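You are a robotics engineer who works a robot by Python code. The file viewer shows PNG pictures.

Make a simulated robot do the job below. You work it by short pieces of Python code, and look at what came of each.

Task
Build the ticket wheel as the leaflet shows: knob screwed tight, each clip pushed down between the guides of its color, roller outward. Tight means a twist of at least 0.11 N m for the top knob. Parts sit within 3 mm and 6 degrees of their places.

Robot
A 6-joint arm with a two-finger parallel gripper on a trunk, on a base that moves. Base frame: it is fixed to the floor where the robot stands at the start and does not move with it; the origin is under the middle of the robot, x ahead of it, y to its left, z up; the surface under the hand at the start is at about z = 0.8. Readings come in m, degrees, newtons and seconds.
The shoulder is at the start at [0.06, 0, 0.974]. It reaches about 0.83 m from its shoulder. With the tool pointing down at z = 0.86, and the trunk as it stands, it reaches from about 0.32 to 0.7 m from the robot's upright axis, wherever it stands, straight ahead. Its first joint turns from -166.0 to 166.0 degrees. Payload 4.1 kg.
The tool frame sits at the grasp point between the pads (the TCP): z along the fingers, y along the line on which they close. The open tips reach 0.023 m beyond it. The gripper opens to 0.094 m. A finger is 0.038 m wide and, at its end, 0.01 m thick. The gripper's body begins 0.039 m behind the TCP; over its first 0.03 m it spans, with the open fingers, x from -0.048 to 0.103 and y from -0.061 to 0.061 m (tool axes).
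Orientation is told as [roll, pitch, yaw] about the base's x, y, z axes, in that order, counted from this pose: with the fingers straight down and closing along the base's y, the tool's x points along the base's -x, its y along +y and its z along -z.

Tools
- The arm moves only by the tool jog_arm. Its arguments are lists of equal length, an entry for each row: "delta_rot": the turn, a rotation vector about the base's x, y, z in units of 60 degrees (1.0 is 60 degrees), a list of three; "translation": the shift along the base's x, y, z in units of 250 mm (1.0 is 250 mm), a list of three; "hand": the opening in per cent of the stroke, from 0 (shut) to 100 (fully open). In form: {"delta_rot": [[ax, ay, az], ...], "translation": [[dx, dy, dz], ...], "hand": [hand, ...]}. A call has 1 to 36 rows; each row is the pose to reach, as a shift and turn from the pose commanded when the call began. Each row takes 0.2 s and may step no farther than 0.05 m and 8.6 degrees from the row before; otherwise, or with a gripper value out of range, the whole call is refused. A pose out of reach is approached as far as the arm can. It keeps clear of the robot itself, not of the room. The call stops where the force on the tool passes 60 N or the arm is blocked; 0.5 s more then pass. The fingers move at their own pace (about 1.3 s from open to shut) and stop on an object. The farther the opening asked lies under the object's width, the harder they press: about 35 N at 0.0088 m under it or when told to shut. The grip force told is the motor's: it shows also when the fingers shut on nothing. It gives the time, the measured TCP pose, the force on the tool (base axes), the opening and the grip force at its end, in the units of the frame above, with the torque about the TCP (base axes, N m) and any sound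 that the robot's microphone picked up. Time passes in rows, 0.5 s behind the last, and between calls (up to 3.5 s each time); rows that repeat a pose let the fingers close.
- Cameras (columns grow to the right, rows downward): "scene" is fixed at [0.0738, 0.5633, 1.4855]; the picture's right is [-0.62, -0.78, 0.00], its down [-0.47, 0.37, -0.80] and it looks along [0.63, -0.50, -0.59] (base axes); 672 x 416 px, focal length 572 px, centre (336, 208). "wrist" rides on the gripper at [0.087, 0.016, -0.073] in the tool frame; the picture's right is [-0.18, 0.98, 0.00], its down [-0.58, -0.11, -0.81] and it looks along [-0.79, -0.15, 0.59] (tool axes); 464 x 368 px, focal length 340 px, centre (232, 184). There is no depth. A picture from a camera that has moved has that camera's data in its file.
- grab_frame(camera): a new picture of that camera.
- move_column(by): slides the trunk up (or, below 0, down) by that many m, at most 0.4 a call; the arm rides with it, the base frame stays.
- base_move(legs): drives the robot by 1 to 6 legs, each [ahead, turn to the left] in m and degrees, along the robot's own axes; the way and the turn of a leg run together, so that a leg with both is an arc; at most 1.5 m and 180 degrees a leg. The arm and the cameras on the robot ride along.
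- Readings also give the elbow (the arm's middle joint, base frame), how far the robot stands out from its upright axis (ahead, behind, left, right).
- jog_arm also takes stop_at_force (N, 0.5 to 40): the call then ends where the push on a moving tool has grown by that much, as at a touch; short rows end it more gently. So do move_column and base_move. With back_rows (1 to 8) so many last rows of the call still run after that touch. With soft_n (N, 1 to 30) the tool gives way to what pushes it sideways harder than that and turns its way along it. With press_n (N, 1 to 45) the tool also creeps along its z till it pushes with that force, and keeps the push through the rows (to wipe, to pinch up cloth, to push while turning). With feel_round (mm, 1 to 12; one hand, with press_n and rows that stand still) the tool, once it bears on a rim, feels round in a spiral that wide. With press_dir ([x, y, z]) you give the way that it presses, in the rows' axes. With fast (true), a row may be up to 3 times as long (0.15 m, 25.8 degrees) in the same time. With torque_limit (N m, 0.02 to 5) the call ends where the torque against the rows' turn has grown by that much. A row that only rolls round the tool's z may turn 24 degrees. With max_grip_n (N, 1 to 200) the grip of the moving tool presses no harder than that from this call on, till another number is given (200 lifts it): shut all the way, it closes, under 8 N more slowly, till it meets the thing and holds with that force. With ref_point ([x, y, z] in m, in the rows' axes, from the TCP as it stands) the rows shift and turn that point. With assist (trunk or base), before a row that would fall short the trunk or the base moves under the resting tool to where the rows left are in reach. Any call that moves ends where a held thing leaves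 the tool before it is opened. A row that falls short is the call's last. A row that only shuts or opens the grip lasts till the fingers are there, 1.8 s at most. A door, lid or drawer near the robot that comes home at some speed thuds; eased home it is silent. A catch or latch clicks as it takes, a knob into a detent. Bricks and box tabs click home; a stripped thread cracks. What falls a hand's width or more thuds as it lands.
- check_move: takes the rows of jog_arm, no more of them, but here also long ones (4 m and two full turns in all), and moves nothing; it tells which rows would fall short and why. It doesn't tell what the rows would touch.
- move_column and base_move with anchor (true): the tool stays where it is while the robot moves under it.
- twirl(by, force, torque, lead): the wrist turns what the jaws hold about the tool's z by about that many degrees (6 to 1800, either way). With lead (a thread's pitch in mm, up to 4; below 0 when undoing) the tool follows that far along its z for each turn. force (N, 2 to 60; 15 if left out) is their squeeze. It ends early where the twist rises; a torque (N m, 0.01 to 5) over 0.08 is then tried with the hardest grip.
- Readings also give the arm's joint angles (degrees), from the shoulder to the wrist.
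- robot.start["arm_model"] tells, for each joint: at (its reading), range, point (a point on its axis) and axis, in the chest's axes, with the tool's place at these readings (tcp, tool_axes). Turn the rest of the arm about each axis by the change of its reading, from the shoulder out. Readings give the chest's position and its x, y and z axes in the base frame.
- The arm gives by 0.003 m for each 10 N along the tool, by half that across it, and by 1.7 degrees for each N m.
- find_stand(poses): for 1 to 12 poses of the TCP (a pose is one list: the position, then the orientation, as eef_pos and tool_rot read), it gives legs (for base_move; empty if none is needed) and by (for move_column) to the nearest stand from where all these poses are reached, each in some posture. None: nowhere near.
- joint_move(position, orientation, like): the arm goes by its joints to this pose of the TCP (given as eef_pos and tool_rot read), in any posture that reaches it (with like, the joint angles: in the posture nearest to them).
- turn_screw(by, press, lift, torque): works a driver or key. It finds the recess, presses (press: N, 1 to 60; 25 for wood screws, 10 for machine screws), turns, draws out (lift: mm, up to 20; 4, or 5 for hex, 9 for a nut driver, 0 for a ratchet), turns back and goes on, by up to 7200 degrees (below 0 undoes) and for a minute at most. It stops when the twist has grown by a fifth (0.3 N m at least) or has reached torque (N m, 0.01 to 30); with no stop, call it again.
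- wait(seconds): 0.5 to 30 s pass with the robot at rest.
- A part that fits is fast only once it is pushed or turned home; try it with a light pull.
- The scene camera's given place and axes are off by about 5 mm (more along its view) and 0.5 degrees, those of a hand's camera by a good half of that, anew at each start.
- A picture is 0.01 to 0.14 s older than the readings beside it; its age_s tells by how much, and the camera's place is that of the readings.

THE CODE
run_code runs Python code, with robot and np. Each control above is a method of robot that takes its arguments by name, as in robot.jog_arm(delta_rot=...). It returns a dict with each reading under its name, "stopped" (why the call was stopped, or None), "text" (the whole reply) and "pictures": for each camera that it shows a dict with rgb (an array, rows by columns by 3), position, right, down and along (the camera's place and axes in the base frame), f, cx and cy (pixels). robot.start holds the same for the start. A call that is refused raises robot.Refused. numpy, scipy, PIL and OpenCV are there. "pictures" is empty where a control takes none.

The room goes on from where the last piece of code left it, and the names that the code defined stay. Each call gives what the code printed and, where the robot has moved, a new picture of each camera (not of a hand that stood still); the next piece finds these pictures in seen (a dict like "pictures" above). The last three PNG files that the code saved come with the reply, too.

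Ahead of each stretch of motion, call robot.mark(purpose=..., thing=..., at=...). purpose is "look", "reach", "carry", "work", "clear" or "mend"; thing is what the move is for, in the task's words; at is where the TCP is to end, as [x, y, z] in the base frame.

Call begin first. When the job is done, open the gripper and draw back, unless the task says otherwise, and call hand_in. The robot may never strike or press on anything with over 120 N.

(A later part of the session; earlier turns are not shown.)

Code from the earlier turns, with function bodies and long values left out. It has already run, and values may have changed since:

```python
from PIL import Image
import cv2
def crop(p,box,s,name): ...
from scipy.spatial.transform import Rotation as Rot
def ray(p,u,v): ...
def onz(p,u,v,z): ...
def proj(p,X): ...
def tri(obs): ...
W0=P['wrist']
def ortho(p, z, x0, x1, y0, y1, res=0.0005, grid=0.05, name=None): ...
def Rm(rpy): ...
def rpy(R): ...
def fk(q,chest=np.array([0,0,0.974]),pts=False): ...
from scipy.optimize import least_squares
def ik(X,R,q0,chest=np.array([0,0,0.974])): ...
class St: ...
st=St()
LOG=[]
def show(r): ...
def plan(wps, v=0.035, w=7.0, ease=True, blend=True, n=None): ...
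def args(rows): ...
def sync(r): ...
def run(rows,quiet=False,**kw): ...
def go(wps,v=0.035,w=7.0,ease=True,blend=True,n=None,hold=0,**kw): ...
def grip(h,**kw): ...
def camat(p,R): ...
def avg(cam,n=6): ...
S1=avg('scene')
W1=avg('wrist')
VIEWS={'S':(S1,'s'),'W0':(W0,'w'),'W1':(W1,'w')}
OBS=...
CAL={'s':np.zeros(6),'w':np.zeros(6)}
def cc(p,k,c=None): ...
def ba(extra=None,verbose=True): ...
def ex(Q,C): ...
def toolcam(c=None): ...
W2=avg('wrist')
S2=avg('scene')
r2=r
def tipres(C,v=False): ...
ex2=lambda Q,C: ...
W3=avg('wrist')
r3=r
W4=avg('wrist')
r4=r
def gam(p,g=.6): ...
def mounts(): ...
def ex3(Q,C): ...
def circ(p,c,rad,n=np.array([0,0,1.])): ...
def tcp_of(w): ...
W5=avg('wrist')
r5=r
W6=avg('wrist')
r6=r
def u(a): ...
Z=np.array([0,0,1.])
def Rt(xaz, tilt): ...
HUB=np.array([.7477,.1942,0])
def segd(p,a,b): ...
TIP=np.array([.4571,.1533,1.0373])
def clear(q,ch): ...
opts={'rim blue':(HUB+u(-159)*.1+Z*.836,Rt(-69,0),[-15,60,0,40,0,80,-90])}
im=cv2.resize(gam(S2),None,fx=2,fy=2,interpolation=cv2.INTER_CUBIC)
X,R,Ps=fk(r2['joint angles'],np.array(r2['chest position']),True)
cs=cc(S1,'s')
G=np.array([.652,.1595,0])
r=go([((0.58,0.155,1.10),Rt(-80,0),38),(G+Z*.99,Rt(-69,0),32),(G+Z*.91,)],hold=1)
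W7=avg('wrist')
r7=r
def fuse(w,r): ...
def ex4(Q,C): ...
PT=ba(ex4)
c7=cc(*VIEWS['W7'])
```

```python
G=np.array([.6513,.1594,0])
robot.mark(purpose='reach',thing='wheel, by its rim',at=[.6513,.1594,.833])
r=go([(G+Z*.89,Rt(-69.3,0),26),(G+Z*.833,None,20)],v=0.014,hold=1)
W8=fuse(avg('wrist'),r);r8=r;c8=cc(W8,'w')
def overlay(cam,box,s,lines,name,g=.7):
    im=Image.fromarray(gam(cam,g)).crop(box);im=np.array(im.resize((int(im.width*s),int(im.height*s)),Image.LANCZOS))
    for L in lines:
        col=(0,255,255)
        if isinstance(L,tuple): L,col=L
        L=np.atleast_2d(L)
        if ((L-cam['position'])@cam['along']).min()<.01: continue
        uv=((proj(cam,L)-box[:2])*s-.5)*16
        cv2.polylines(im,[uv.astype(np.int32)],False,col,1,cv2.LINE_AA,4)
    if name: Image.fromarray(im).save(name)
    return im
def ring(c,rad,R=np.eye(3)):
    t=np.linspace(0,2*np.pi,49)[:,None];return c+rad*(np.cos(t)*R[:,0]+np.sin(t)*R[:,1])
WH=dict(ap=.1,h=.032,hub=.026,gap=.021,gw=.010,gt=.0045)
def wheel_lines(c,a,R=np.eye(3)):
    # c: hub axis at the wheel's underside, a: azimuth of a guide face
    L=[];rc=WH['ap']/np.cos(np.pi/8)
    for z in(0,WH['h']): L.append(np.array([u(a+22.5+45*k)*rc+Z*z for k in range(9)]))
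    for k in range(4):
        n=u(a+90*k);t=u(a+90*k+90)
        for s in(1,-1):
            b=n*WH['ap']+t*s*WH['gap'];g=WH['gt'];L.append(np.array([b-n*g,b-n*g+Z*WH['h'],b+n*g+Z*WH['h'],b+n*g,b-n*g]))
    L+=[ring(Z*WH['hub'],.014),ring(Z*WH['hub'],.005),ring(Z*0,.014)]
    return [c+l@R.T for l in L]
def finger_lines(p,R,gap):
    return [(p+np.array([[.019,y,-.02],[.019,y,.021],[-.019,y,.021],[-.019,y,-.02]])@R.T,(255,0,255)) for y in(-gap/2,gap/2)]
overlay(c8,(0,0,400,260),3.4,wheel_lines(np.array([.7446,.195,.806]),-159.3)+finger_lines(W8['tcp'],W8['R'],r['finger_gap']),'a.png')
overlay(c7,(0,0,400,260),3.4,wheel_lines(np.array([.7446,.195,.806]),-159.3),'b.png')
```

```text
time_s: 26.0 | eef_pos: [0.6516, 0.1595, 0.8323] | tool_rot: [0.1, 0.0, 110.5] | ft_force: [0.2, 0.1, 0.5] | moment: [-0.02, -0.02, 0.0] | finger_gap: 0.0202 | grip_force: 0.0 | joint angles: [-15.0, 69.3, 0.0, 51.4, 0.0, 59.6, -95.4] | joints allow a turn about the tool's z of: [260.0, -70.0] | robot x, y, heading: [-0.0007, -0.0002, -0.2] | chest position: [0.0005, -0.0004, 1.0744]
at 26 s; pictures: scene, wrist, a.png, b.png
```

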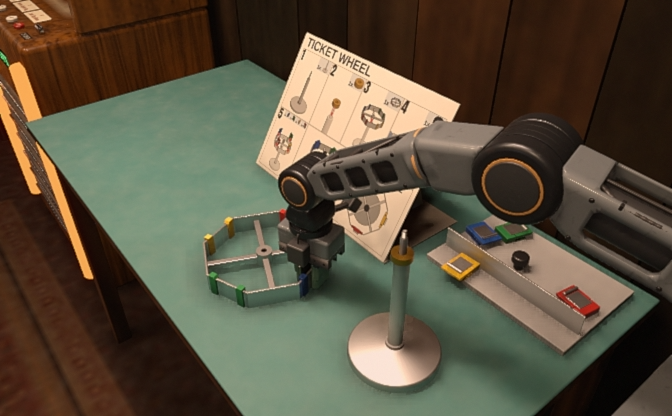

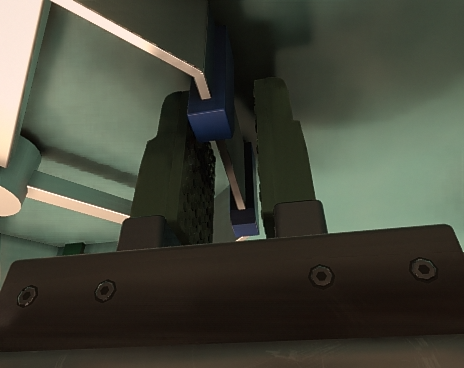

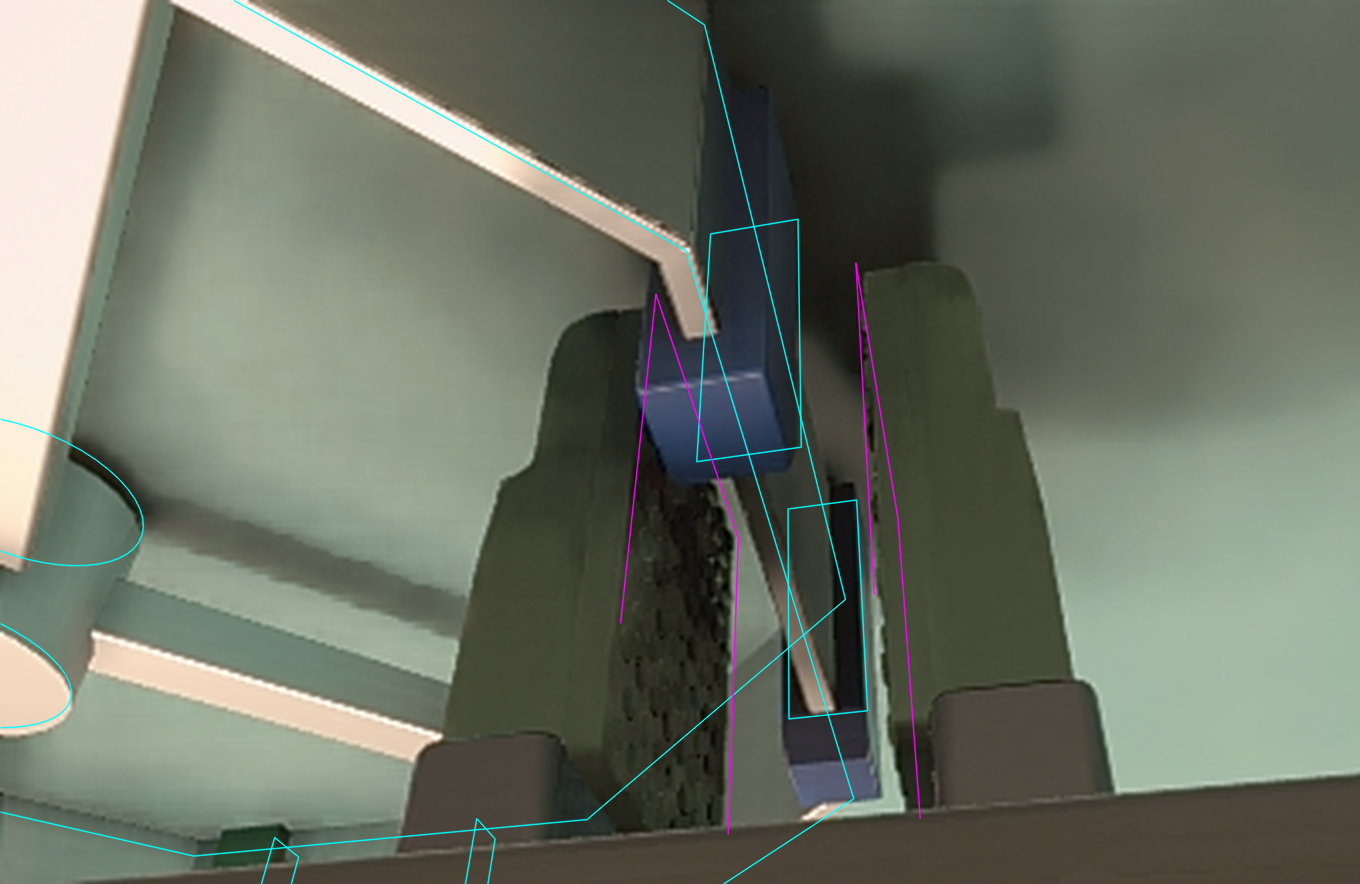

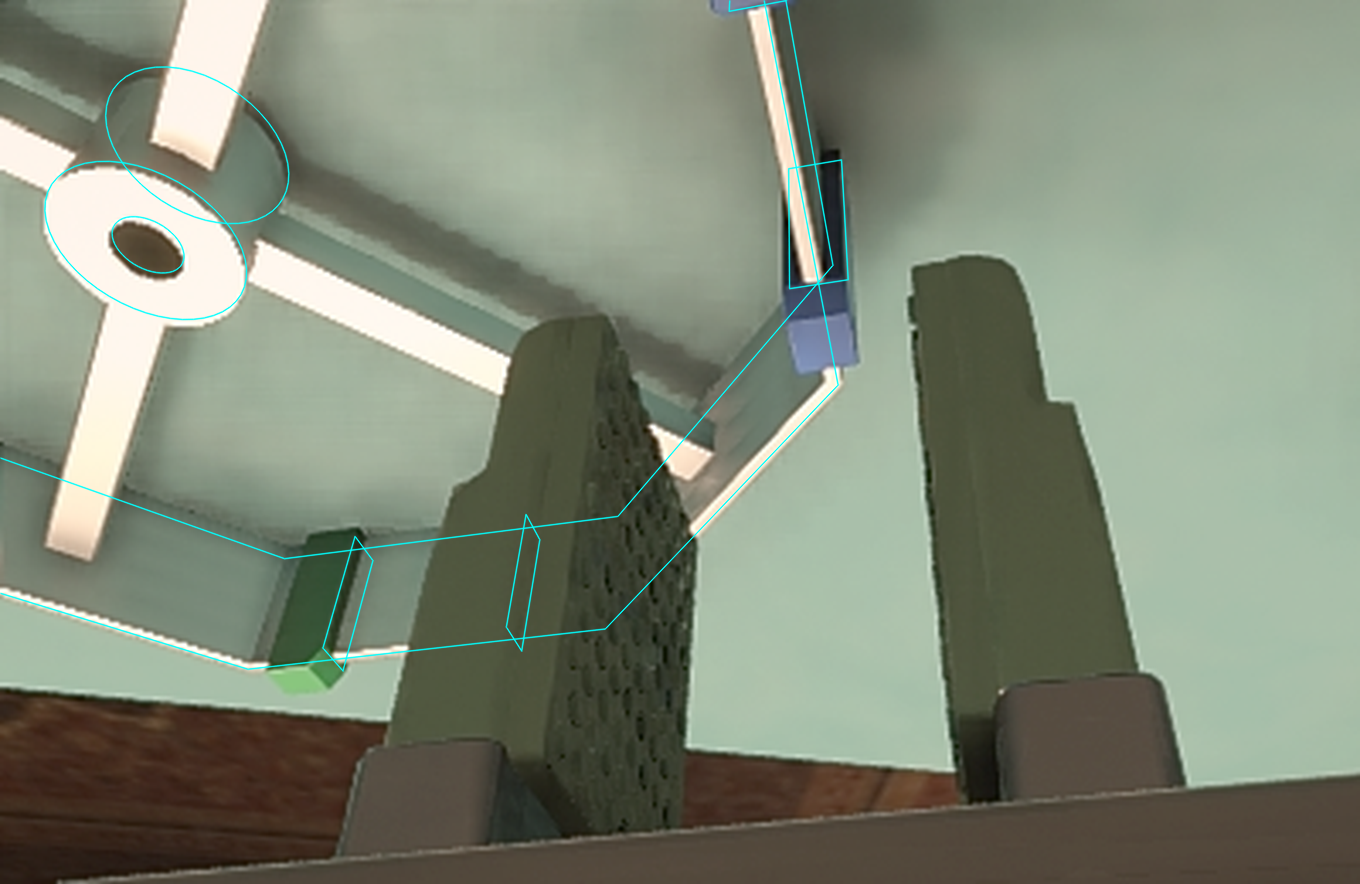

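```python
r=grip(0,max_grip_n=200)
W9=fuse(avg('wrist'),r);r9=r;S9=avg('scene')
overlay(cc(W9,'w'),(0,0,400,260),3.4,wheel_lines(np.array([.7446,.195,.806]),-159.3),'a.png')
if r['finger_gap']<0.0045:
    robot.mark(purpose='carry',thing='wheel onto the post',at=[0.44,0.056,1.03])
    PH=-105;POST=np.array([.4569,.1536,0]);T=POST+u(PH)*.099
    print(robot.check_move(**args([(T+Z*1.09,Rt(PH+90,0),0)]))['text'])
```

```text
time_s: 26.7 | eef_pos: [0.6517, 0.1598, 0.8323] | tool_rot: [0.0, 0.0, 110.5] | ft_force: [-0.5, 1.0, -0.7] | mean force: [-0.09, 0.25, 0.18] | moment: [0.04, -0.05, 0.03] | finger_gap: 0.0027 | grip_force: 35.3 | joint angles: [-15.0, 69.2, 0.0, 51.4, 0.0, 59.4, -95.5] | joints allow a turn about the tool's z of: [260.0, -70.0] | robot x, y, heading: [-0.0007, -0.0002, -0.2] | chest position: [0.0004, -0.0004, 1.0744]
every row is in reach
at 27 s; pictures: scene, wrist, a.png
```

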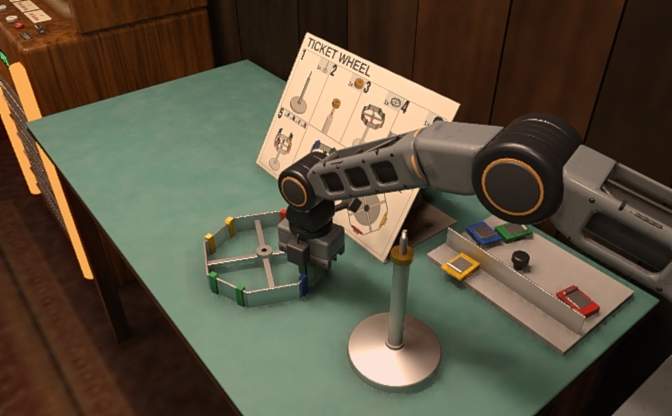

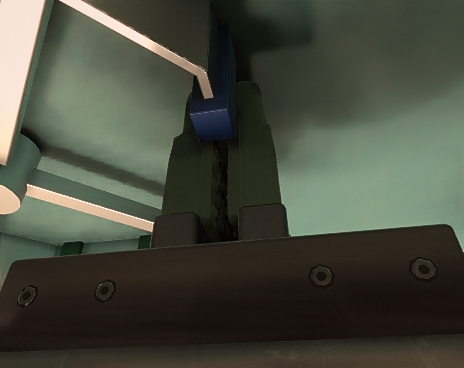

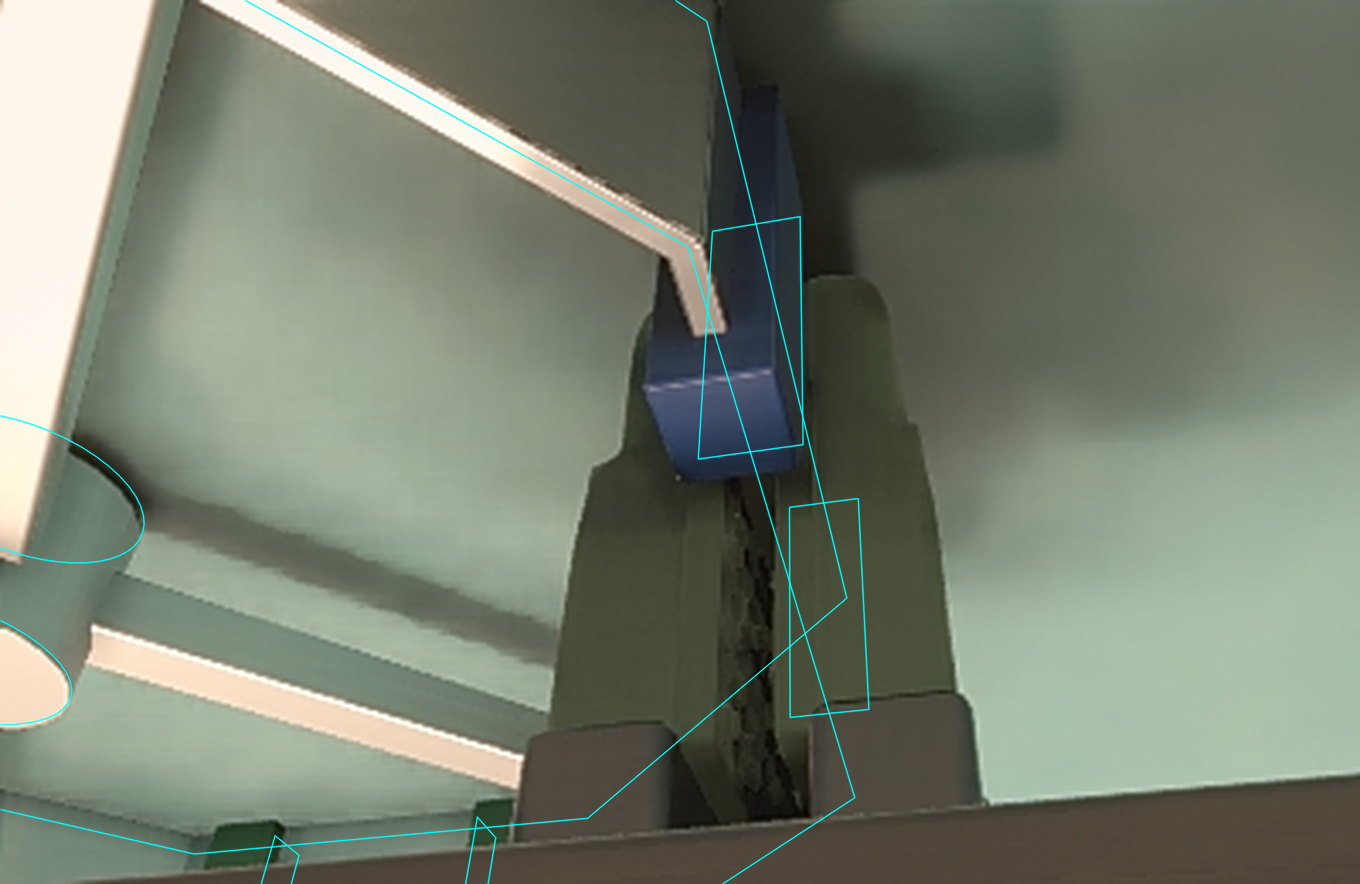

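```python
PH=-100;T=POST+u(PH)*.099
robot.mark(purpose='carry',thing='wheel onto the post',at=(T+Z*1.03).tolist())
r=go([(G+Z*.89,),((.625,.155,1.06),Rt(-60,0)),((.55,.115,1.105),Rt(-40,0)),(T+Z*1.09,Rt(PH+90,0))],v=0.028,hold=2)
W10=fuse(avg('wrist'),r);r10=r;S10=avg('scene')
WH.update(ap=.099,h=.033,hub=.028,gap=.0225,gt=.005)
post_lines=lambda:[(l,(255,255,0)) for l in(ring(POST+Z*1.0388,.0022),ring(POST+Z*1.0038,.015),np.array([POST+Z*1.0388,POST+Z*1.09]))]
wl=wheel_lines(POST+Z*(1.09-.028),PH)
overlay(cc(W10,'w'),(0,0,300,260),4,wl+post_lines(),'a.png')
overlay(cc(S10,'s'),(310,130,500,290),7,wl+post_lines(),'b.png')
```

```text
time_s: 31.1 | eef_pos: [0.4408, 0.0556, 1.0896] | tool_rot: [0.2, 0.1, 170.1] | ft_force: [0.2, 0.2, -4.2] | mean force: [-0.13, 0.18, -3.83] | moment: [-0.36, 0.09, -0.01] | finger_gap: 0.0027 | grip_force: 35.3 | joint angles: [-8.5, 5.3, 0.0, 110.6, -0.4, 64.1, -161.5] | joints allow a turn about the tool's z of: [330.0, -10.0] | robot x, y, heading: [-0.0007, -0.0002, -0.2] | chest position: [0.0007, -0.0004, 1.0743]
at 31 s; pictures: scene, wrist, a.png, b.png
```

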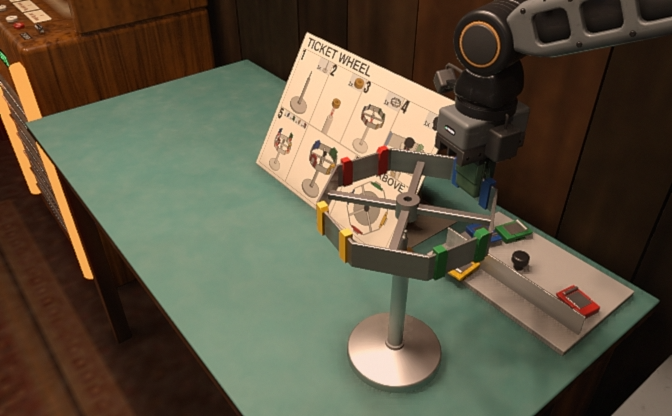

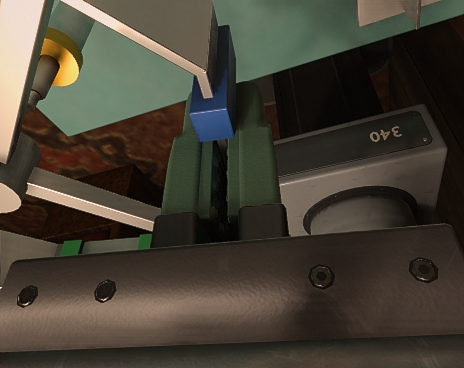

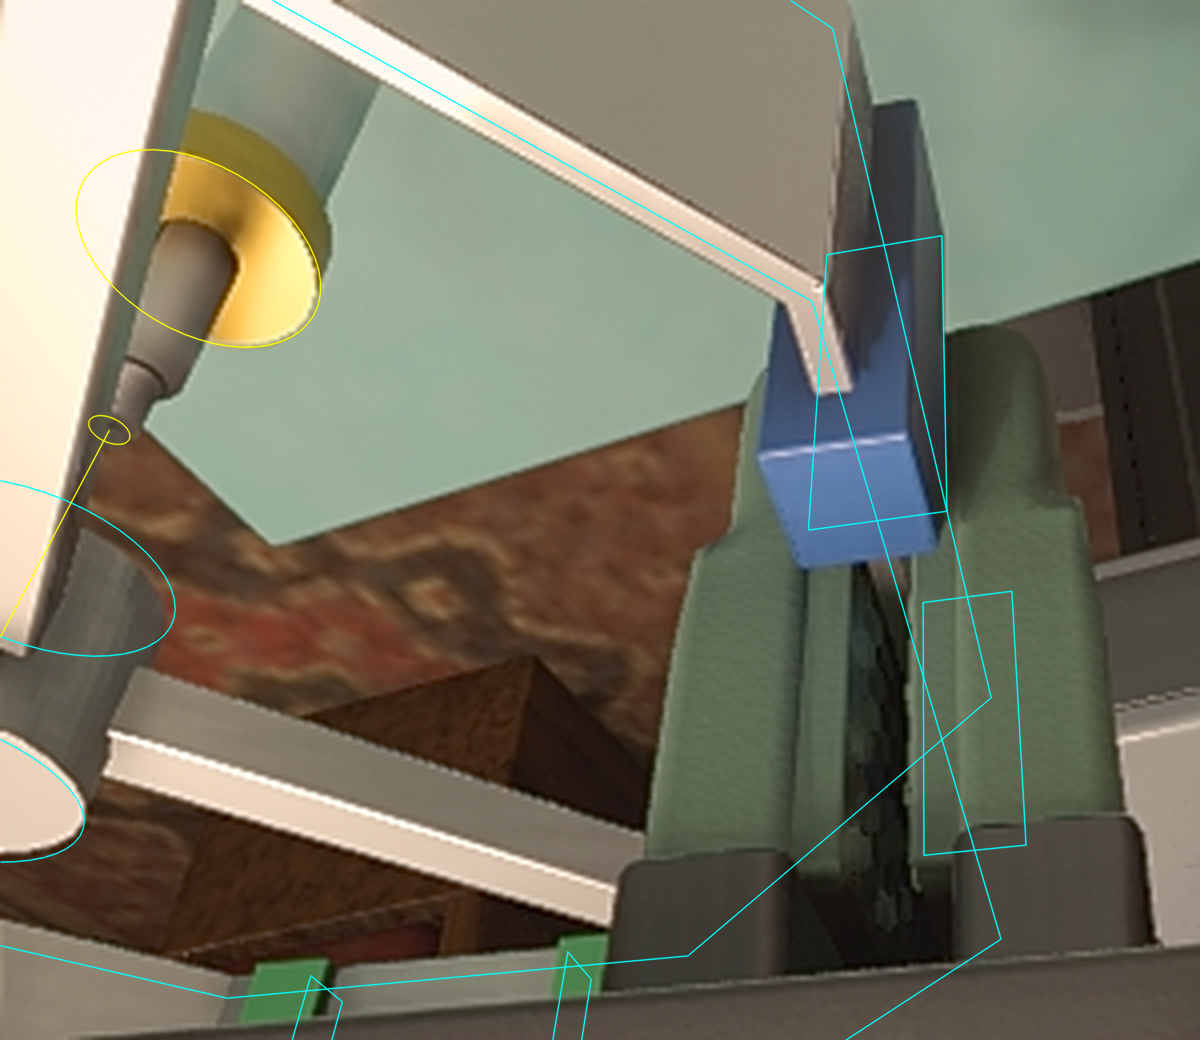

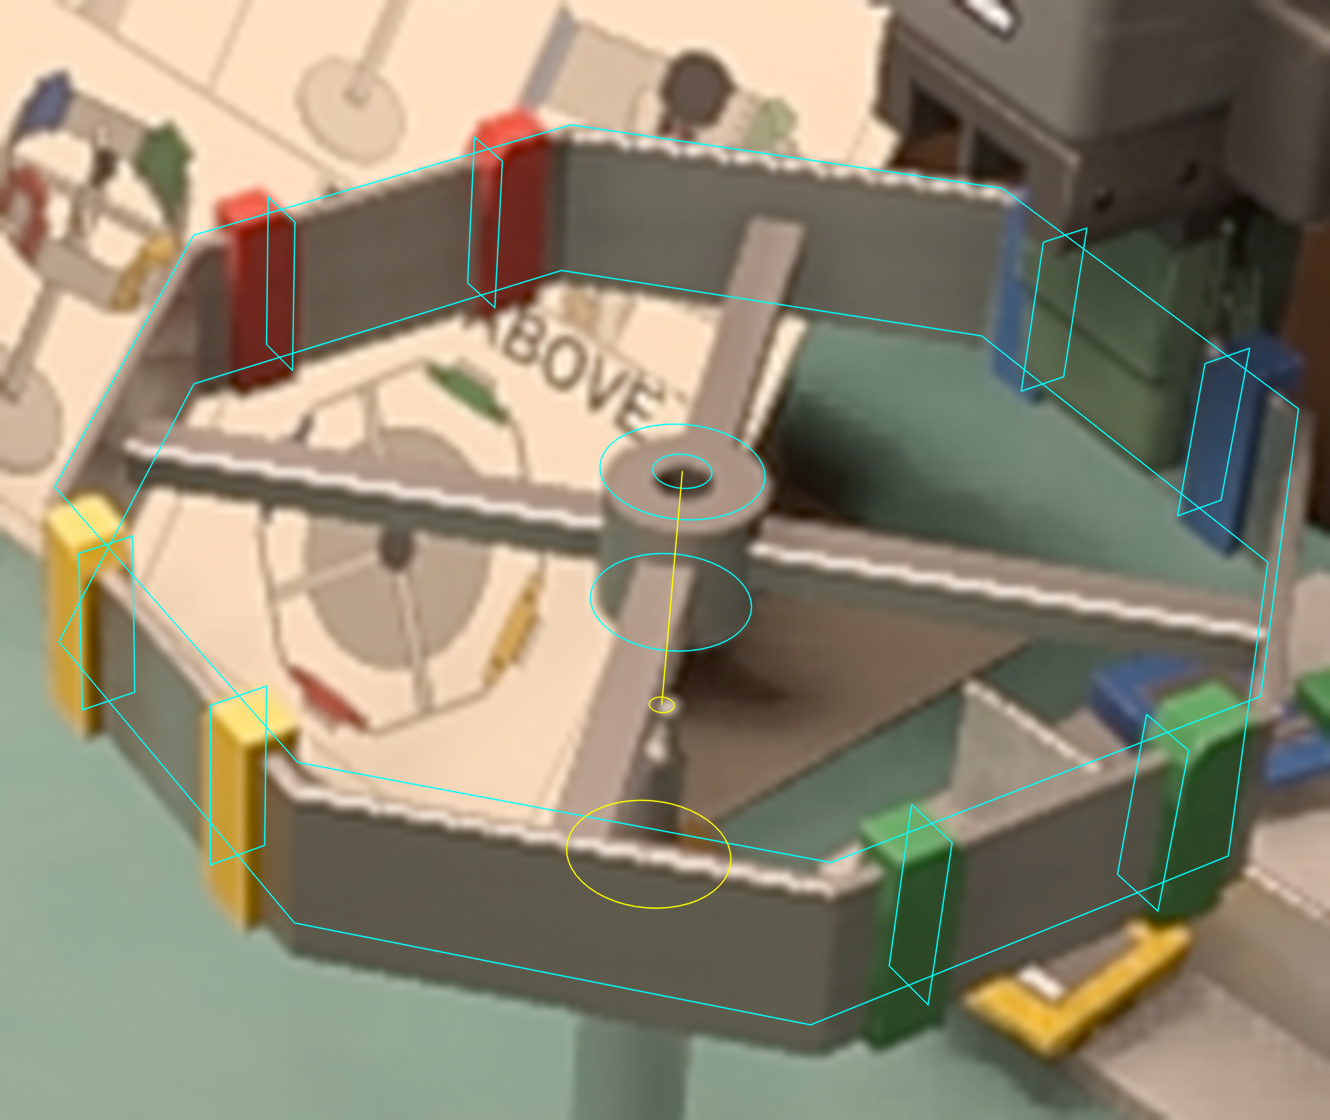

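```python
def ridge(cam,A,B,half=5,n=12,t0=.15,t1=.85):
    # centre of the bright line near the projected segment A-B
    from scipy.ndimage import map_coordinates
    g=cam['rgb'].astype(float).mean(2);a,b=proj(cam,[A,B]);d=(b-a)/np.linalg.norm(b-a);nn=np.array([-d[1],d[0]]);out=[]
    s=np.arange(-half,half+.01,.25)
    for t in np.linspace(t0,t1,n):
        m=a+t*(b-a);pr=np.mean([map_coordinates(g,[(m+k*d)[1]+s*nn[1]-.5,(m+k*d)[0]+s*nn[0]-.5],order=1) for k in(-1,0,1)],0)
        w=np.clip(pr-(pr.max()+max(pr[0],pr[-1]))/2,0,None)
        if w.sum()>0 and pr.max()-max(pr[0],pr[-1])>15: out.append(m+nn*(w@s)/w.sum())
    return np.array(out)
cs=cc(S10,'s');cw=cc(W10,'w')
sp={-45*0+22.5:(1010,192),67.5:(570,132),112.5:(197,250),202.5:(296,789),247.5:(833,888),292.5:(1272,712),337.5:(1303,418)}
def wf(x,v=False):
    c=x[:3];R=Rot.from_rotvec(x[3:6]).as_matrix();rc=x[6]/np.cos(np.pi/8);res=[]
    for a,uv in sp.items(): res+=list((proj(cs,c+R@(u(PH+a)*rc+Z*.033))[0]+x[7:9]-(np.array(uv)/7+[310,130]))/.5)
    res+=list((proj(cs,c+R@(Z*.028))[0]+x[7:9]-(np.array([684,480])/7+[310,130]))/.3)
    res+=list((proj(cs,POST+Z*1.0388)[0]+x[7:9]-(np.array([664,708])/7+[310,130]))/.3)
    res+=list((proj(cw,c+R@(u(PH+22.5)*rc+Z*.033))[0]-np.array([805,293])/4)/2)
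    res+=[(x[6]-.0992)/.0005]
    return res
s=least_squares(wf,np.r_[POST+Z*1.062,0,0,0,.099,0,0],x_scale=[1e-3]*7+[1,1]);print(s.x,np.degrees(s.x[3:6]),s.fun.round(1),np.sqrt(np.diag(np.linalg.inv(s.jac.T@s.jac))))
print(W10['tcp'],rpy(W10['R']),st.p)
print('hub from grasp',W10['tcp']+W10['R']@W9['R'].T@(np.array([.7446,.195,.805])-W9['tcp']))
ims=[Image.fromarray(gam(w)).crop((0,110,160,270)).resize((640,640),Image.LANCZOS) for w in(W9,W10)]
im=Image.new('RGB',(1280,640));[im.paste(x,(640*i,0)) for i,x in enumerate(ims)];im.save('a.png')
```

```text
[ 0.4568  0.1536  1.0602 -0.0147 -0.0032  0.0021  0.0996  0.5792  0.4074] [-0.8423 -0.1842  0.1177] [-1.1 -0.   0.5 -0.4 -1.2 -0.8  0.6 -0.5  0.4 -0.7 -1.6 -0.2  0.4 -0.7  0.3  2.1  0.9 -0.1  1.   0.5  0.8] [0.0005 0.0005 0.0005 0.0043 0.0041 0.0024 0.0002 0.2505 0.2994]
[0.4399 0.0564 1.0898] [  0.2889   0.0549 170.1346] [0.4397 0.0561 1.09  ]
hub from grasp [0.4567 0.1543 1.0616]
at 31 s; pictures: a.png
```

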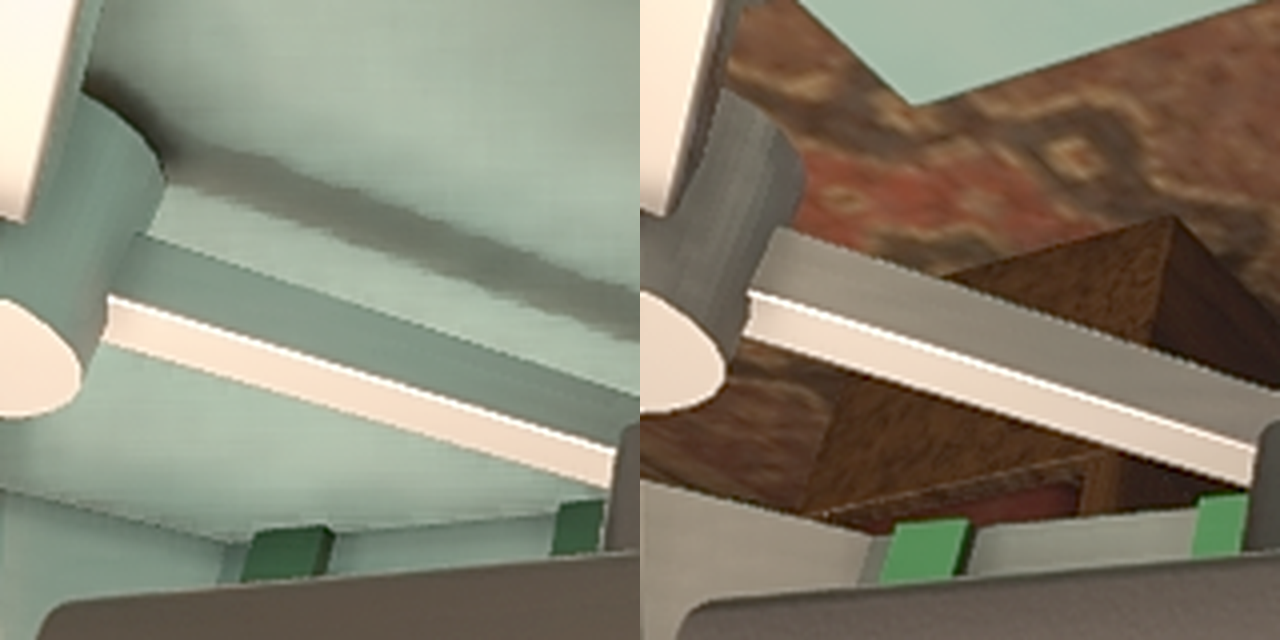

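```python
Rw=Rot.from_rotvec(np.radians(.6)*u(-5)).as_matrix()@Rt(PH+90,0)
T2=T+np.array([0,-.0004,0])
r=go([(T2+Z*1.075,Rw),(T2+Z*1.028,)],v=0.005,stop_at_force=4)
W11=fuse(avg('wrist'),r);r11=r;S11=avg('scene')
wl=wheel_lines(POST+Z*1.0035,PH)
overlay(cc(W11,'w'),(0,60,200,260),5,wl+post_lines(),'a.png')
overlay(cc(S11,'s'),(310,160,500,320),7,wl,'b.png')
```

```text
STOPPED: stopped in row 11: the force on the tool changed by as much as was asked; the commanded pose now lies on the row's line, as far along as the tool got
time_s: 33.8 | eef_pos: [0.4397, 0.0561, 1.0506] | tool_rot: [-0.7, 0.1, 170.0] | ft_force: [-0.2, -0.4, -4.0] | moment: [-0.35, 0.05, 0.01] | finger_gap: 0.0027 | grip_force: 34.9 | joint angles: [-8.0, 8.0, 0.0, 114.4, 0.8, 57.4, -162.5] | joints allow a turn about the tool's z of: [330.0, -10.0] | robot x, y, heading: [-0.0007, -0.0002, -0.2] | chest position: [0.0007, -0.0004, 1.0743] | stopped in row 11: the force on the tool changed by as much as was asked; the commanded pose now lies on the row's line, as far along as the tool got
at 34 s; pictures: scene, wrist, a.png, b.png
```

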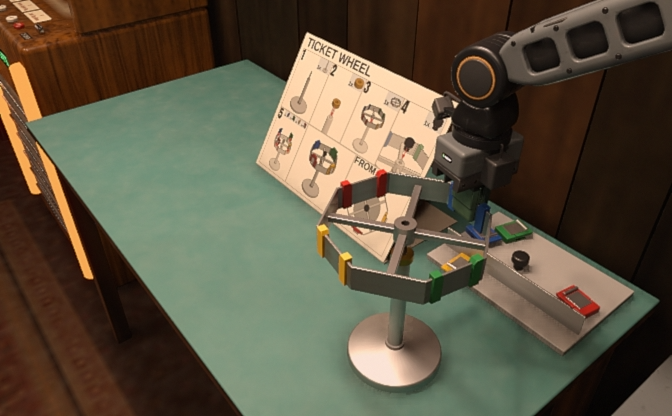

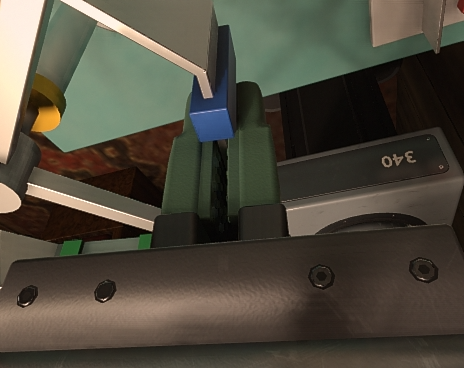

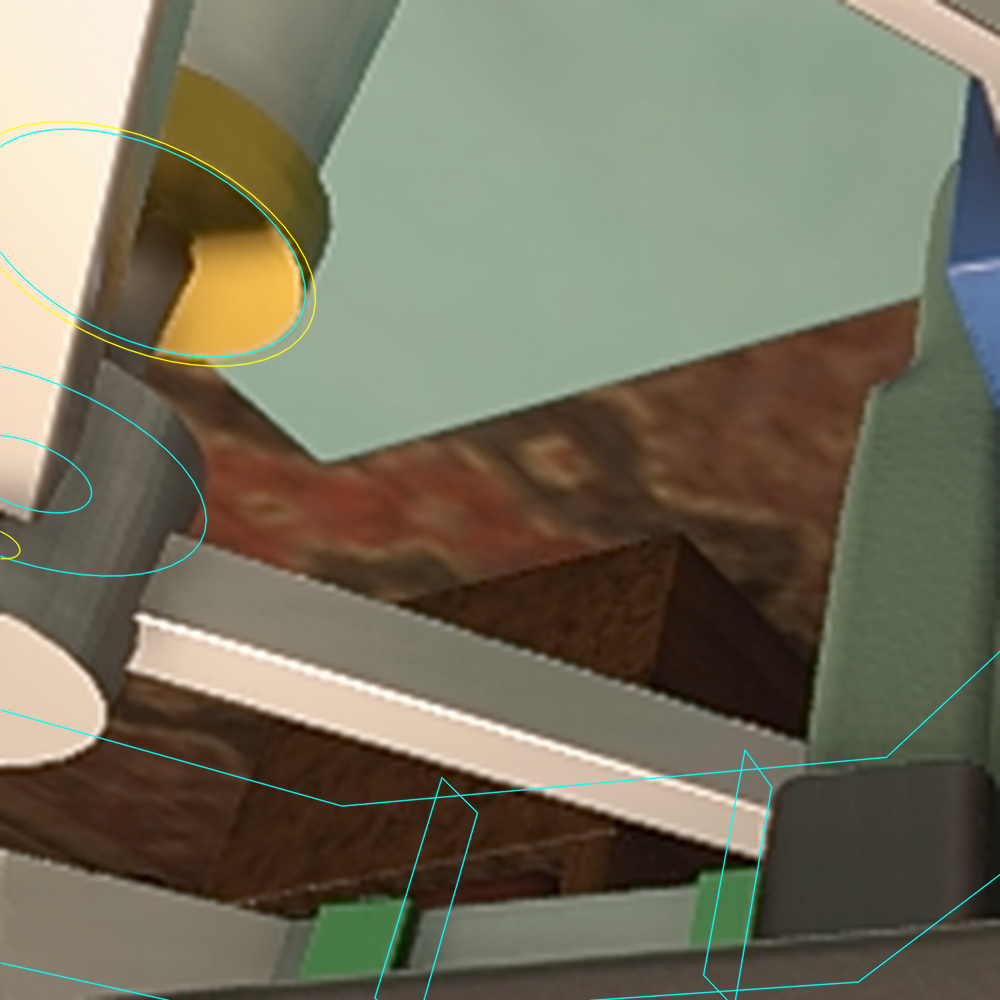

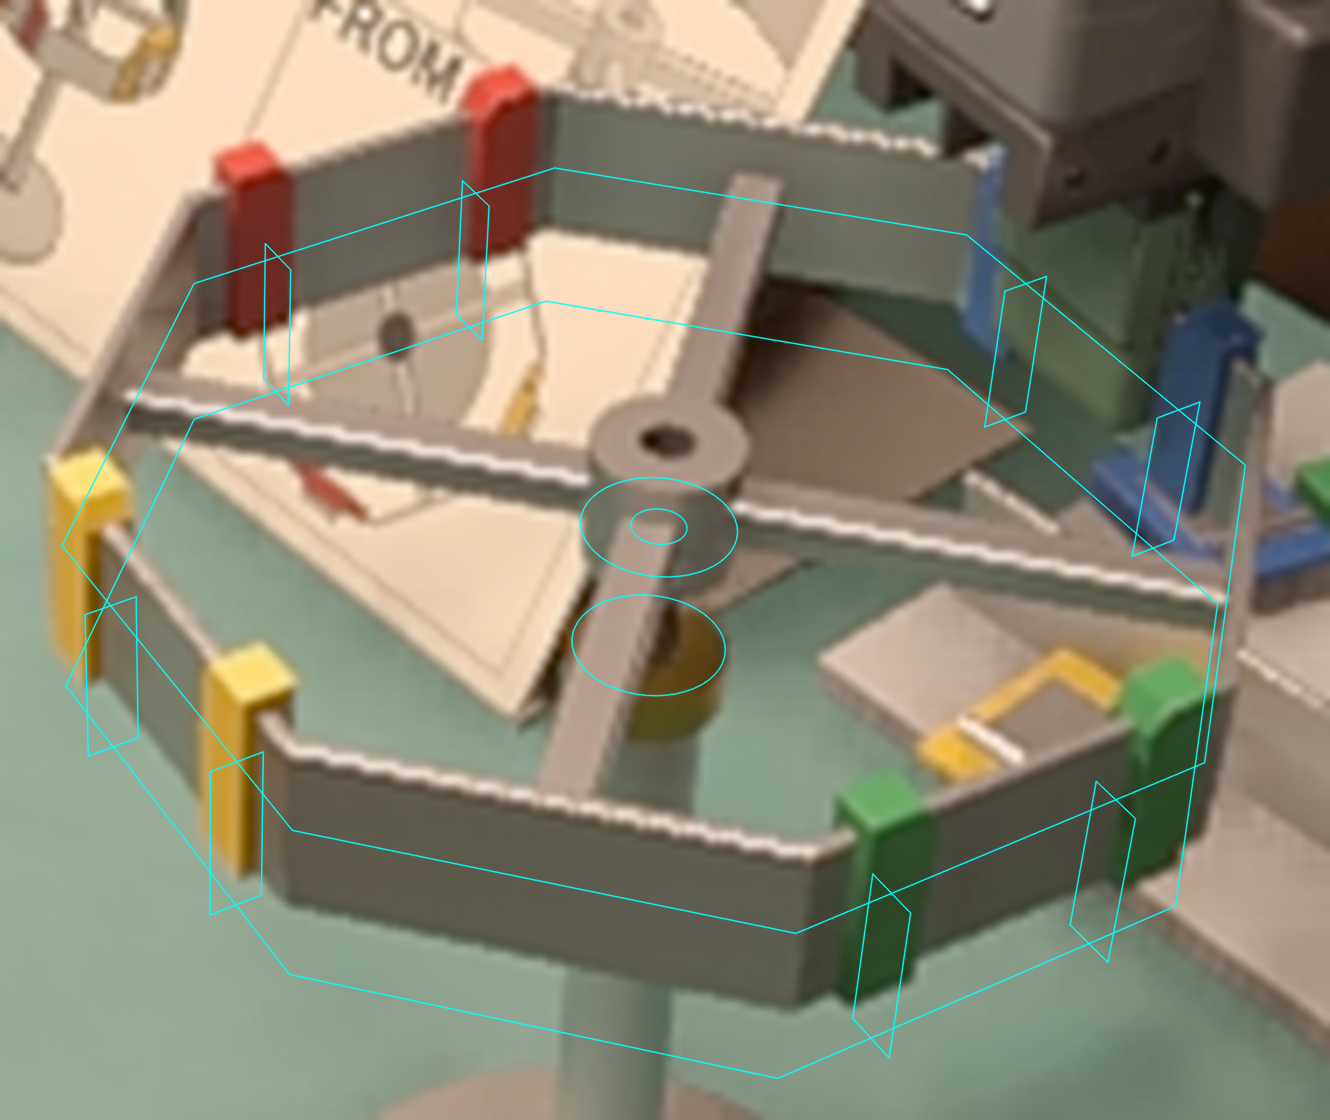

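```python
st.p=np.r_[T2[:2],st.p[2]];st.R=Rw
r=go([(T2+Z*1.028,)],v=0.004,stop_at_force=4,hold=2)
W11=fuse(avg('wrist'),r);r11=r;S11=avg('scene')
overlay(cc(W11,'w'),(0,60,200,260),5,wl+post_lines(),'a.png')
overlay(cc(S11,'s'),(310,160,500,320),7,wl,'b.png')
```

```text
time_s: 35.9 | eef_pos: [0.4401, 0.0552, 1.0281] | tool_rot: [-0.7, 0.1, 170.0] | ft_force: [-0.7, -0.3, -3.5] | mean force: [0.23, -0.02, -3.56] | moment: [-0.36, 0.05, 0.01] | finger_gap: 0.0027 | grip_force: 34.9 | joint angles: [-7.9, 10.0, 0.0, 116.1, 0.8, 53.7, -162.7] | joints allow a turn about the tool's z of: [330.0, -10.0] | robot x, y, heading: [-0.0007, -0.0002, -0.2] | chest position: [0.0006, -0.0004, 1.0743]
at 36 s; pictures: scene, wrist, a.png, b.png
```

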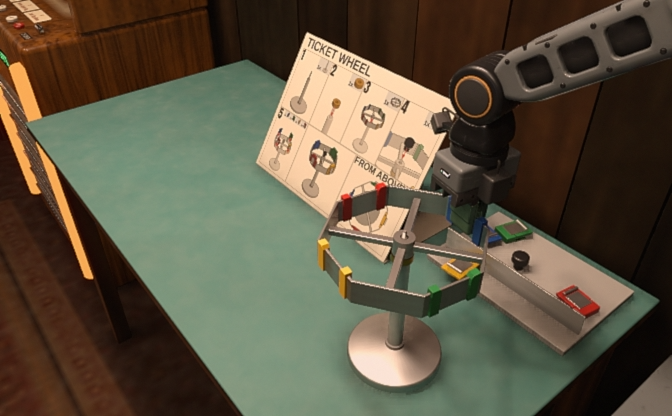

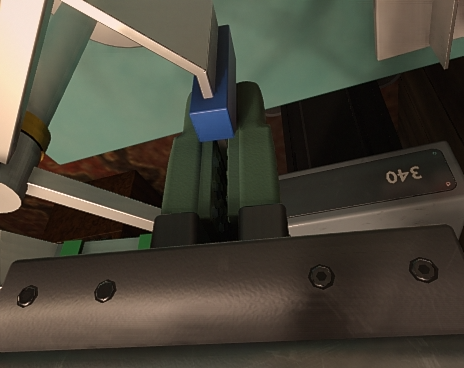

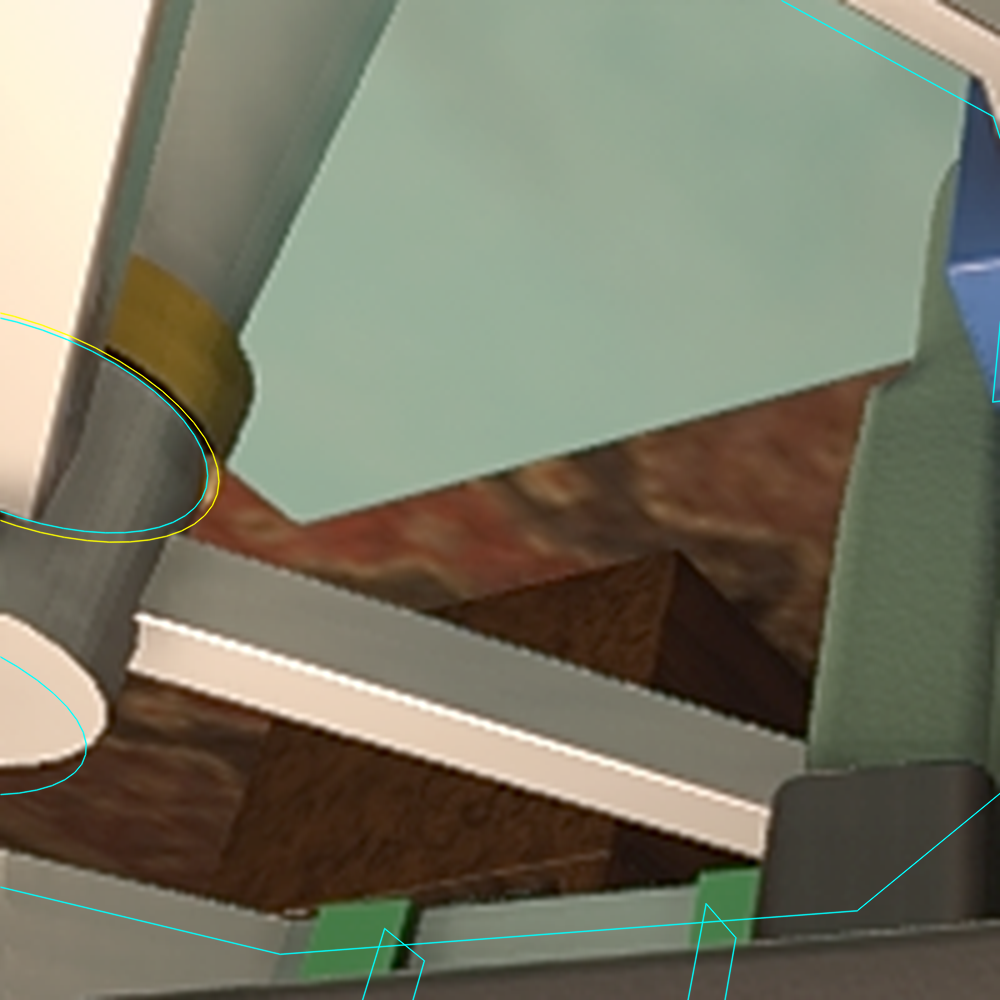

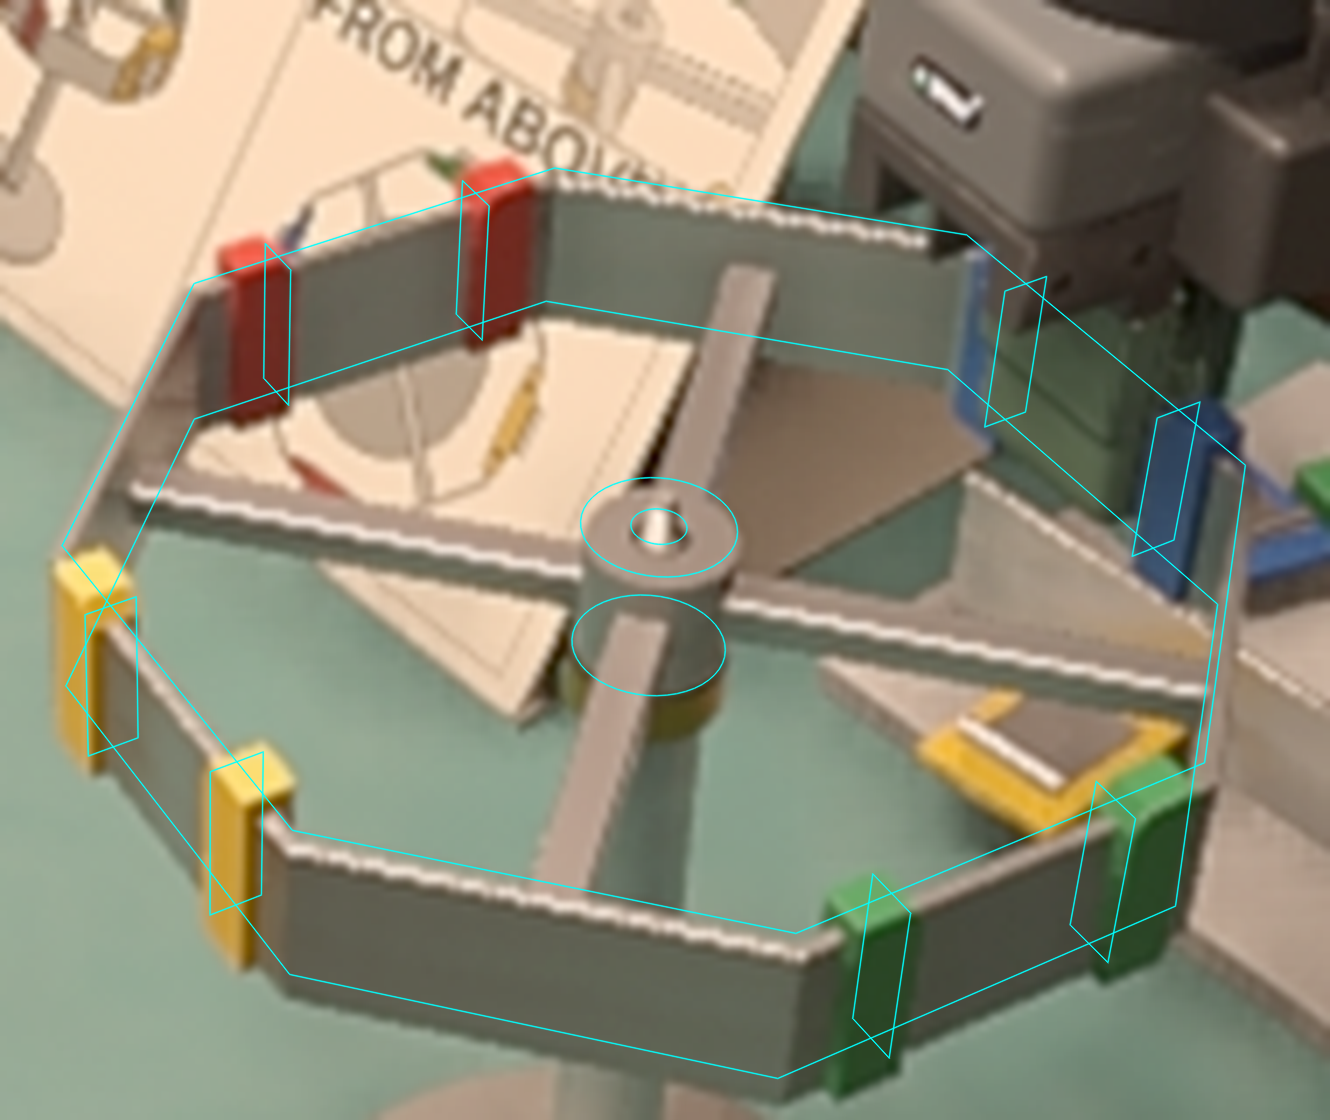

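```python
r=go([(T2+Z*1.0265,Rt(PH+90,0))],n=2,hold=2)
```

```text
time_s: 36.8 | eef_pos: [0.4407, 0.0553, 1.027] | tool_rot: [-0.3, 0.0, 170.1] | ft_force: [0.2, -0.1, -2.0] | mean force: [-0.61, -0.59, -1.99] | moment: [-0.23, 0.01, 0.03] | finger_gap: 0.0027 | grip_force: 34.9 | joint angles: [-8.0, 10.1, 0.0, 116.1, 0.4, 53.7, -162.3] | joints allow a turn about the tool's z of: [330.0, -10.0] | robot x, y, heading: [-0.0007, -0.0002, -0.2] | chest position: [0.0004, -0.0004, 1.0744]
at 37 s; pictures: scene, wrist
```

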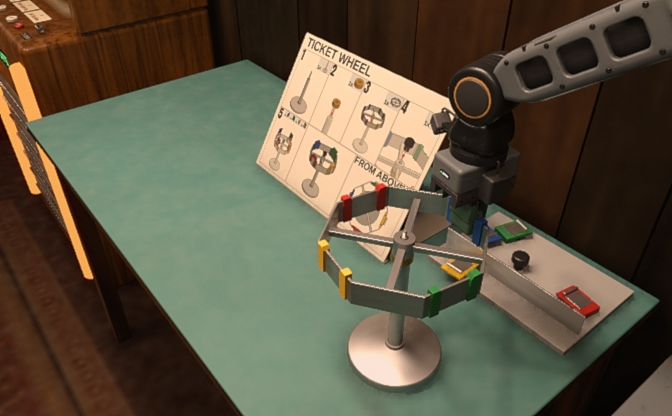

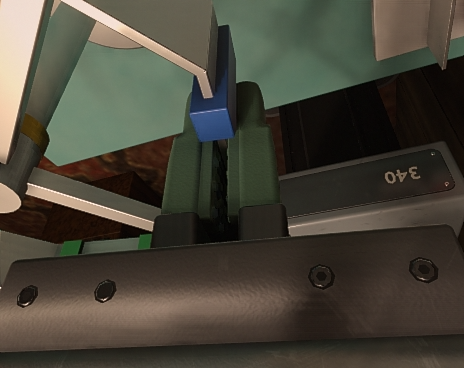

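```python
K,e=tri([(cc(*VIEWS['W1']),50+832/4,62/4),(cc(S1,'s'),410+553/5,190+329/5)]);print(K,e)
robot.mark(purpose='clear',thing='wheel',at=(T2+Z*1.08).tolist())
r=grip(22,quiet=True)
r=go([(T2+Z*1.078,None,26)],v=.02,quiet=True)
robot.mark(purpose='reach',thing='top knob',at=[K[0],K[1],.85])
r=go([((.445,-.06,1.06),Rt(-28,0),48),((K[0],K[1],.97),Rt(-40,0),48),((K[0],K[1],.905),)],hold=1)
W12=fuse(avg('wrist'),r);r12=r;S12=avg('scene')
crop(gam(W12,.7),(0,0,464,260),3,'a.png')
overlay(cc(S12,'s'),(310,160,500,320),7,wheel_lines(POST+Z*.9985,PH),'b.png')
```

```text
[ 0.4532 -0.1344  0.8406] [0.0003, 0.0003]
time_s: 41.8 | eef_pos: [0.4537, -0.1358, 0.9051] | tool_rot: [0.2, -0.1, 140.1] | ft_force: [-0.4, -0.1, 0.1] | moment: [0.0, 0.0, -0.01] | finger_gap: 0.0448 | grip_force: 0.0 | joint angles: [18.9, 29.3, 0.0, 113.4, -0.2, 37.4, -158.8] | joints allow a turn about the tool's z of: [330.0, -10.0] | robot x, y, heading: [-0.0007, -0.0002, -0.2] | chest position: [0.0003, -0.0005, 1.0744]
at 42 s; pictures: scene, wrist, a.png, b.png
```

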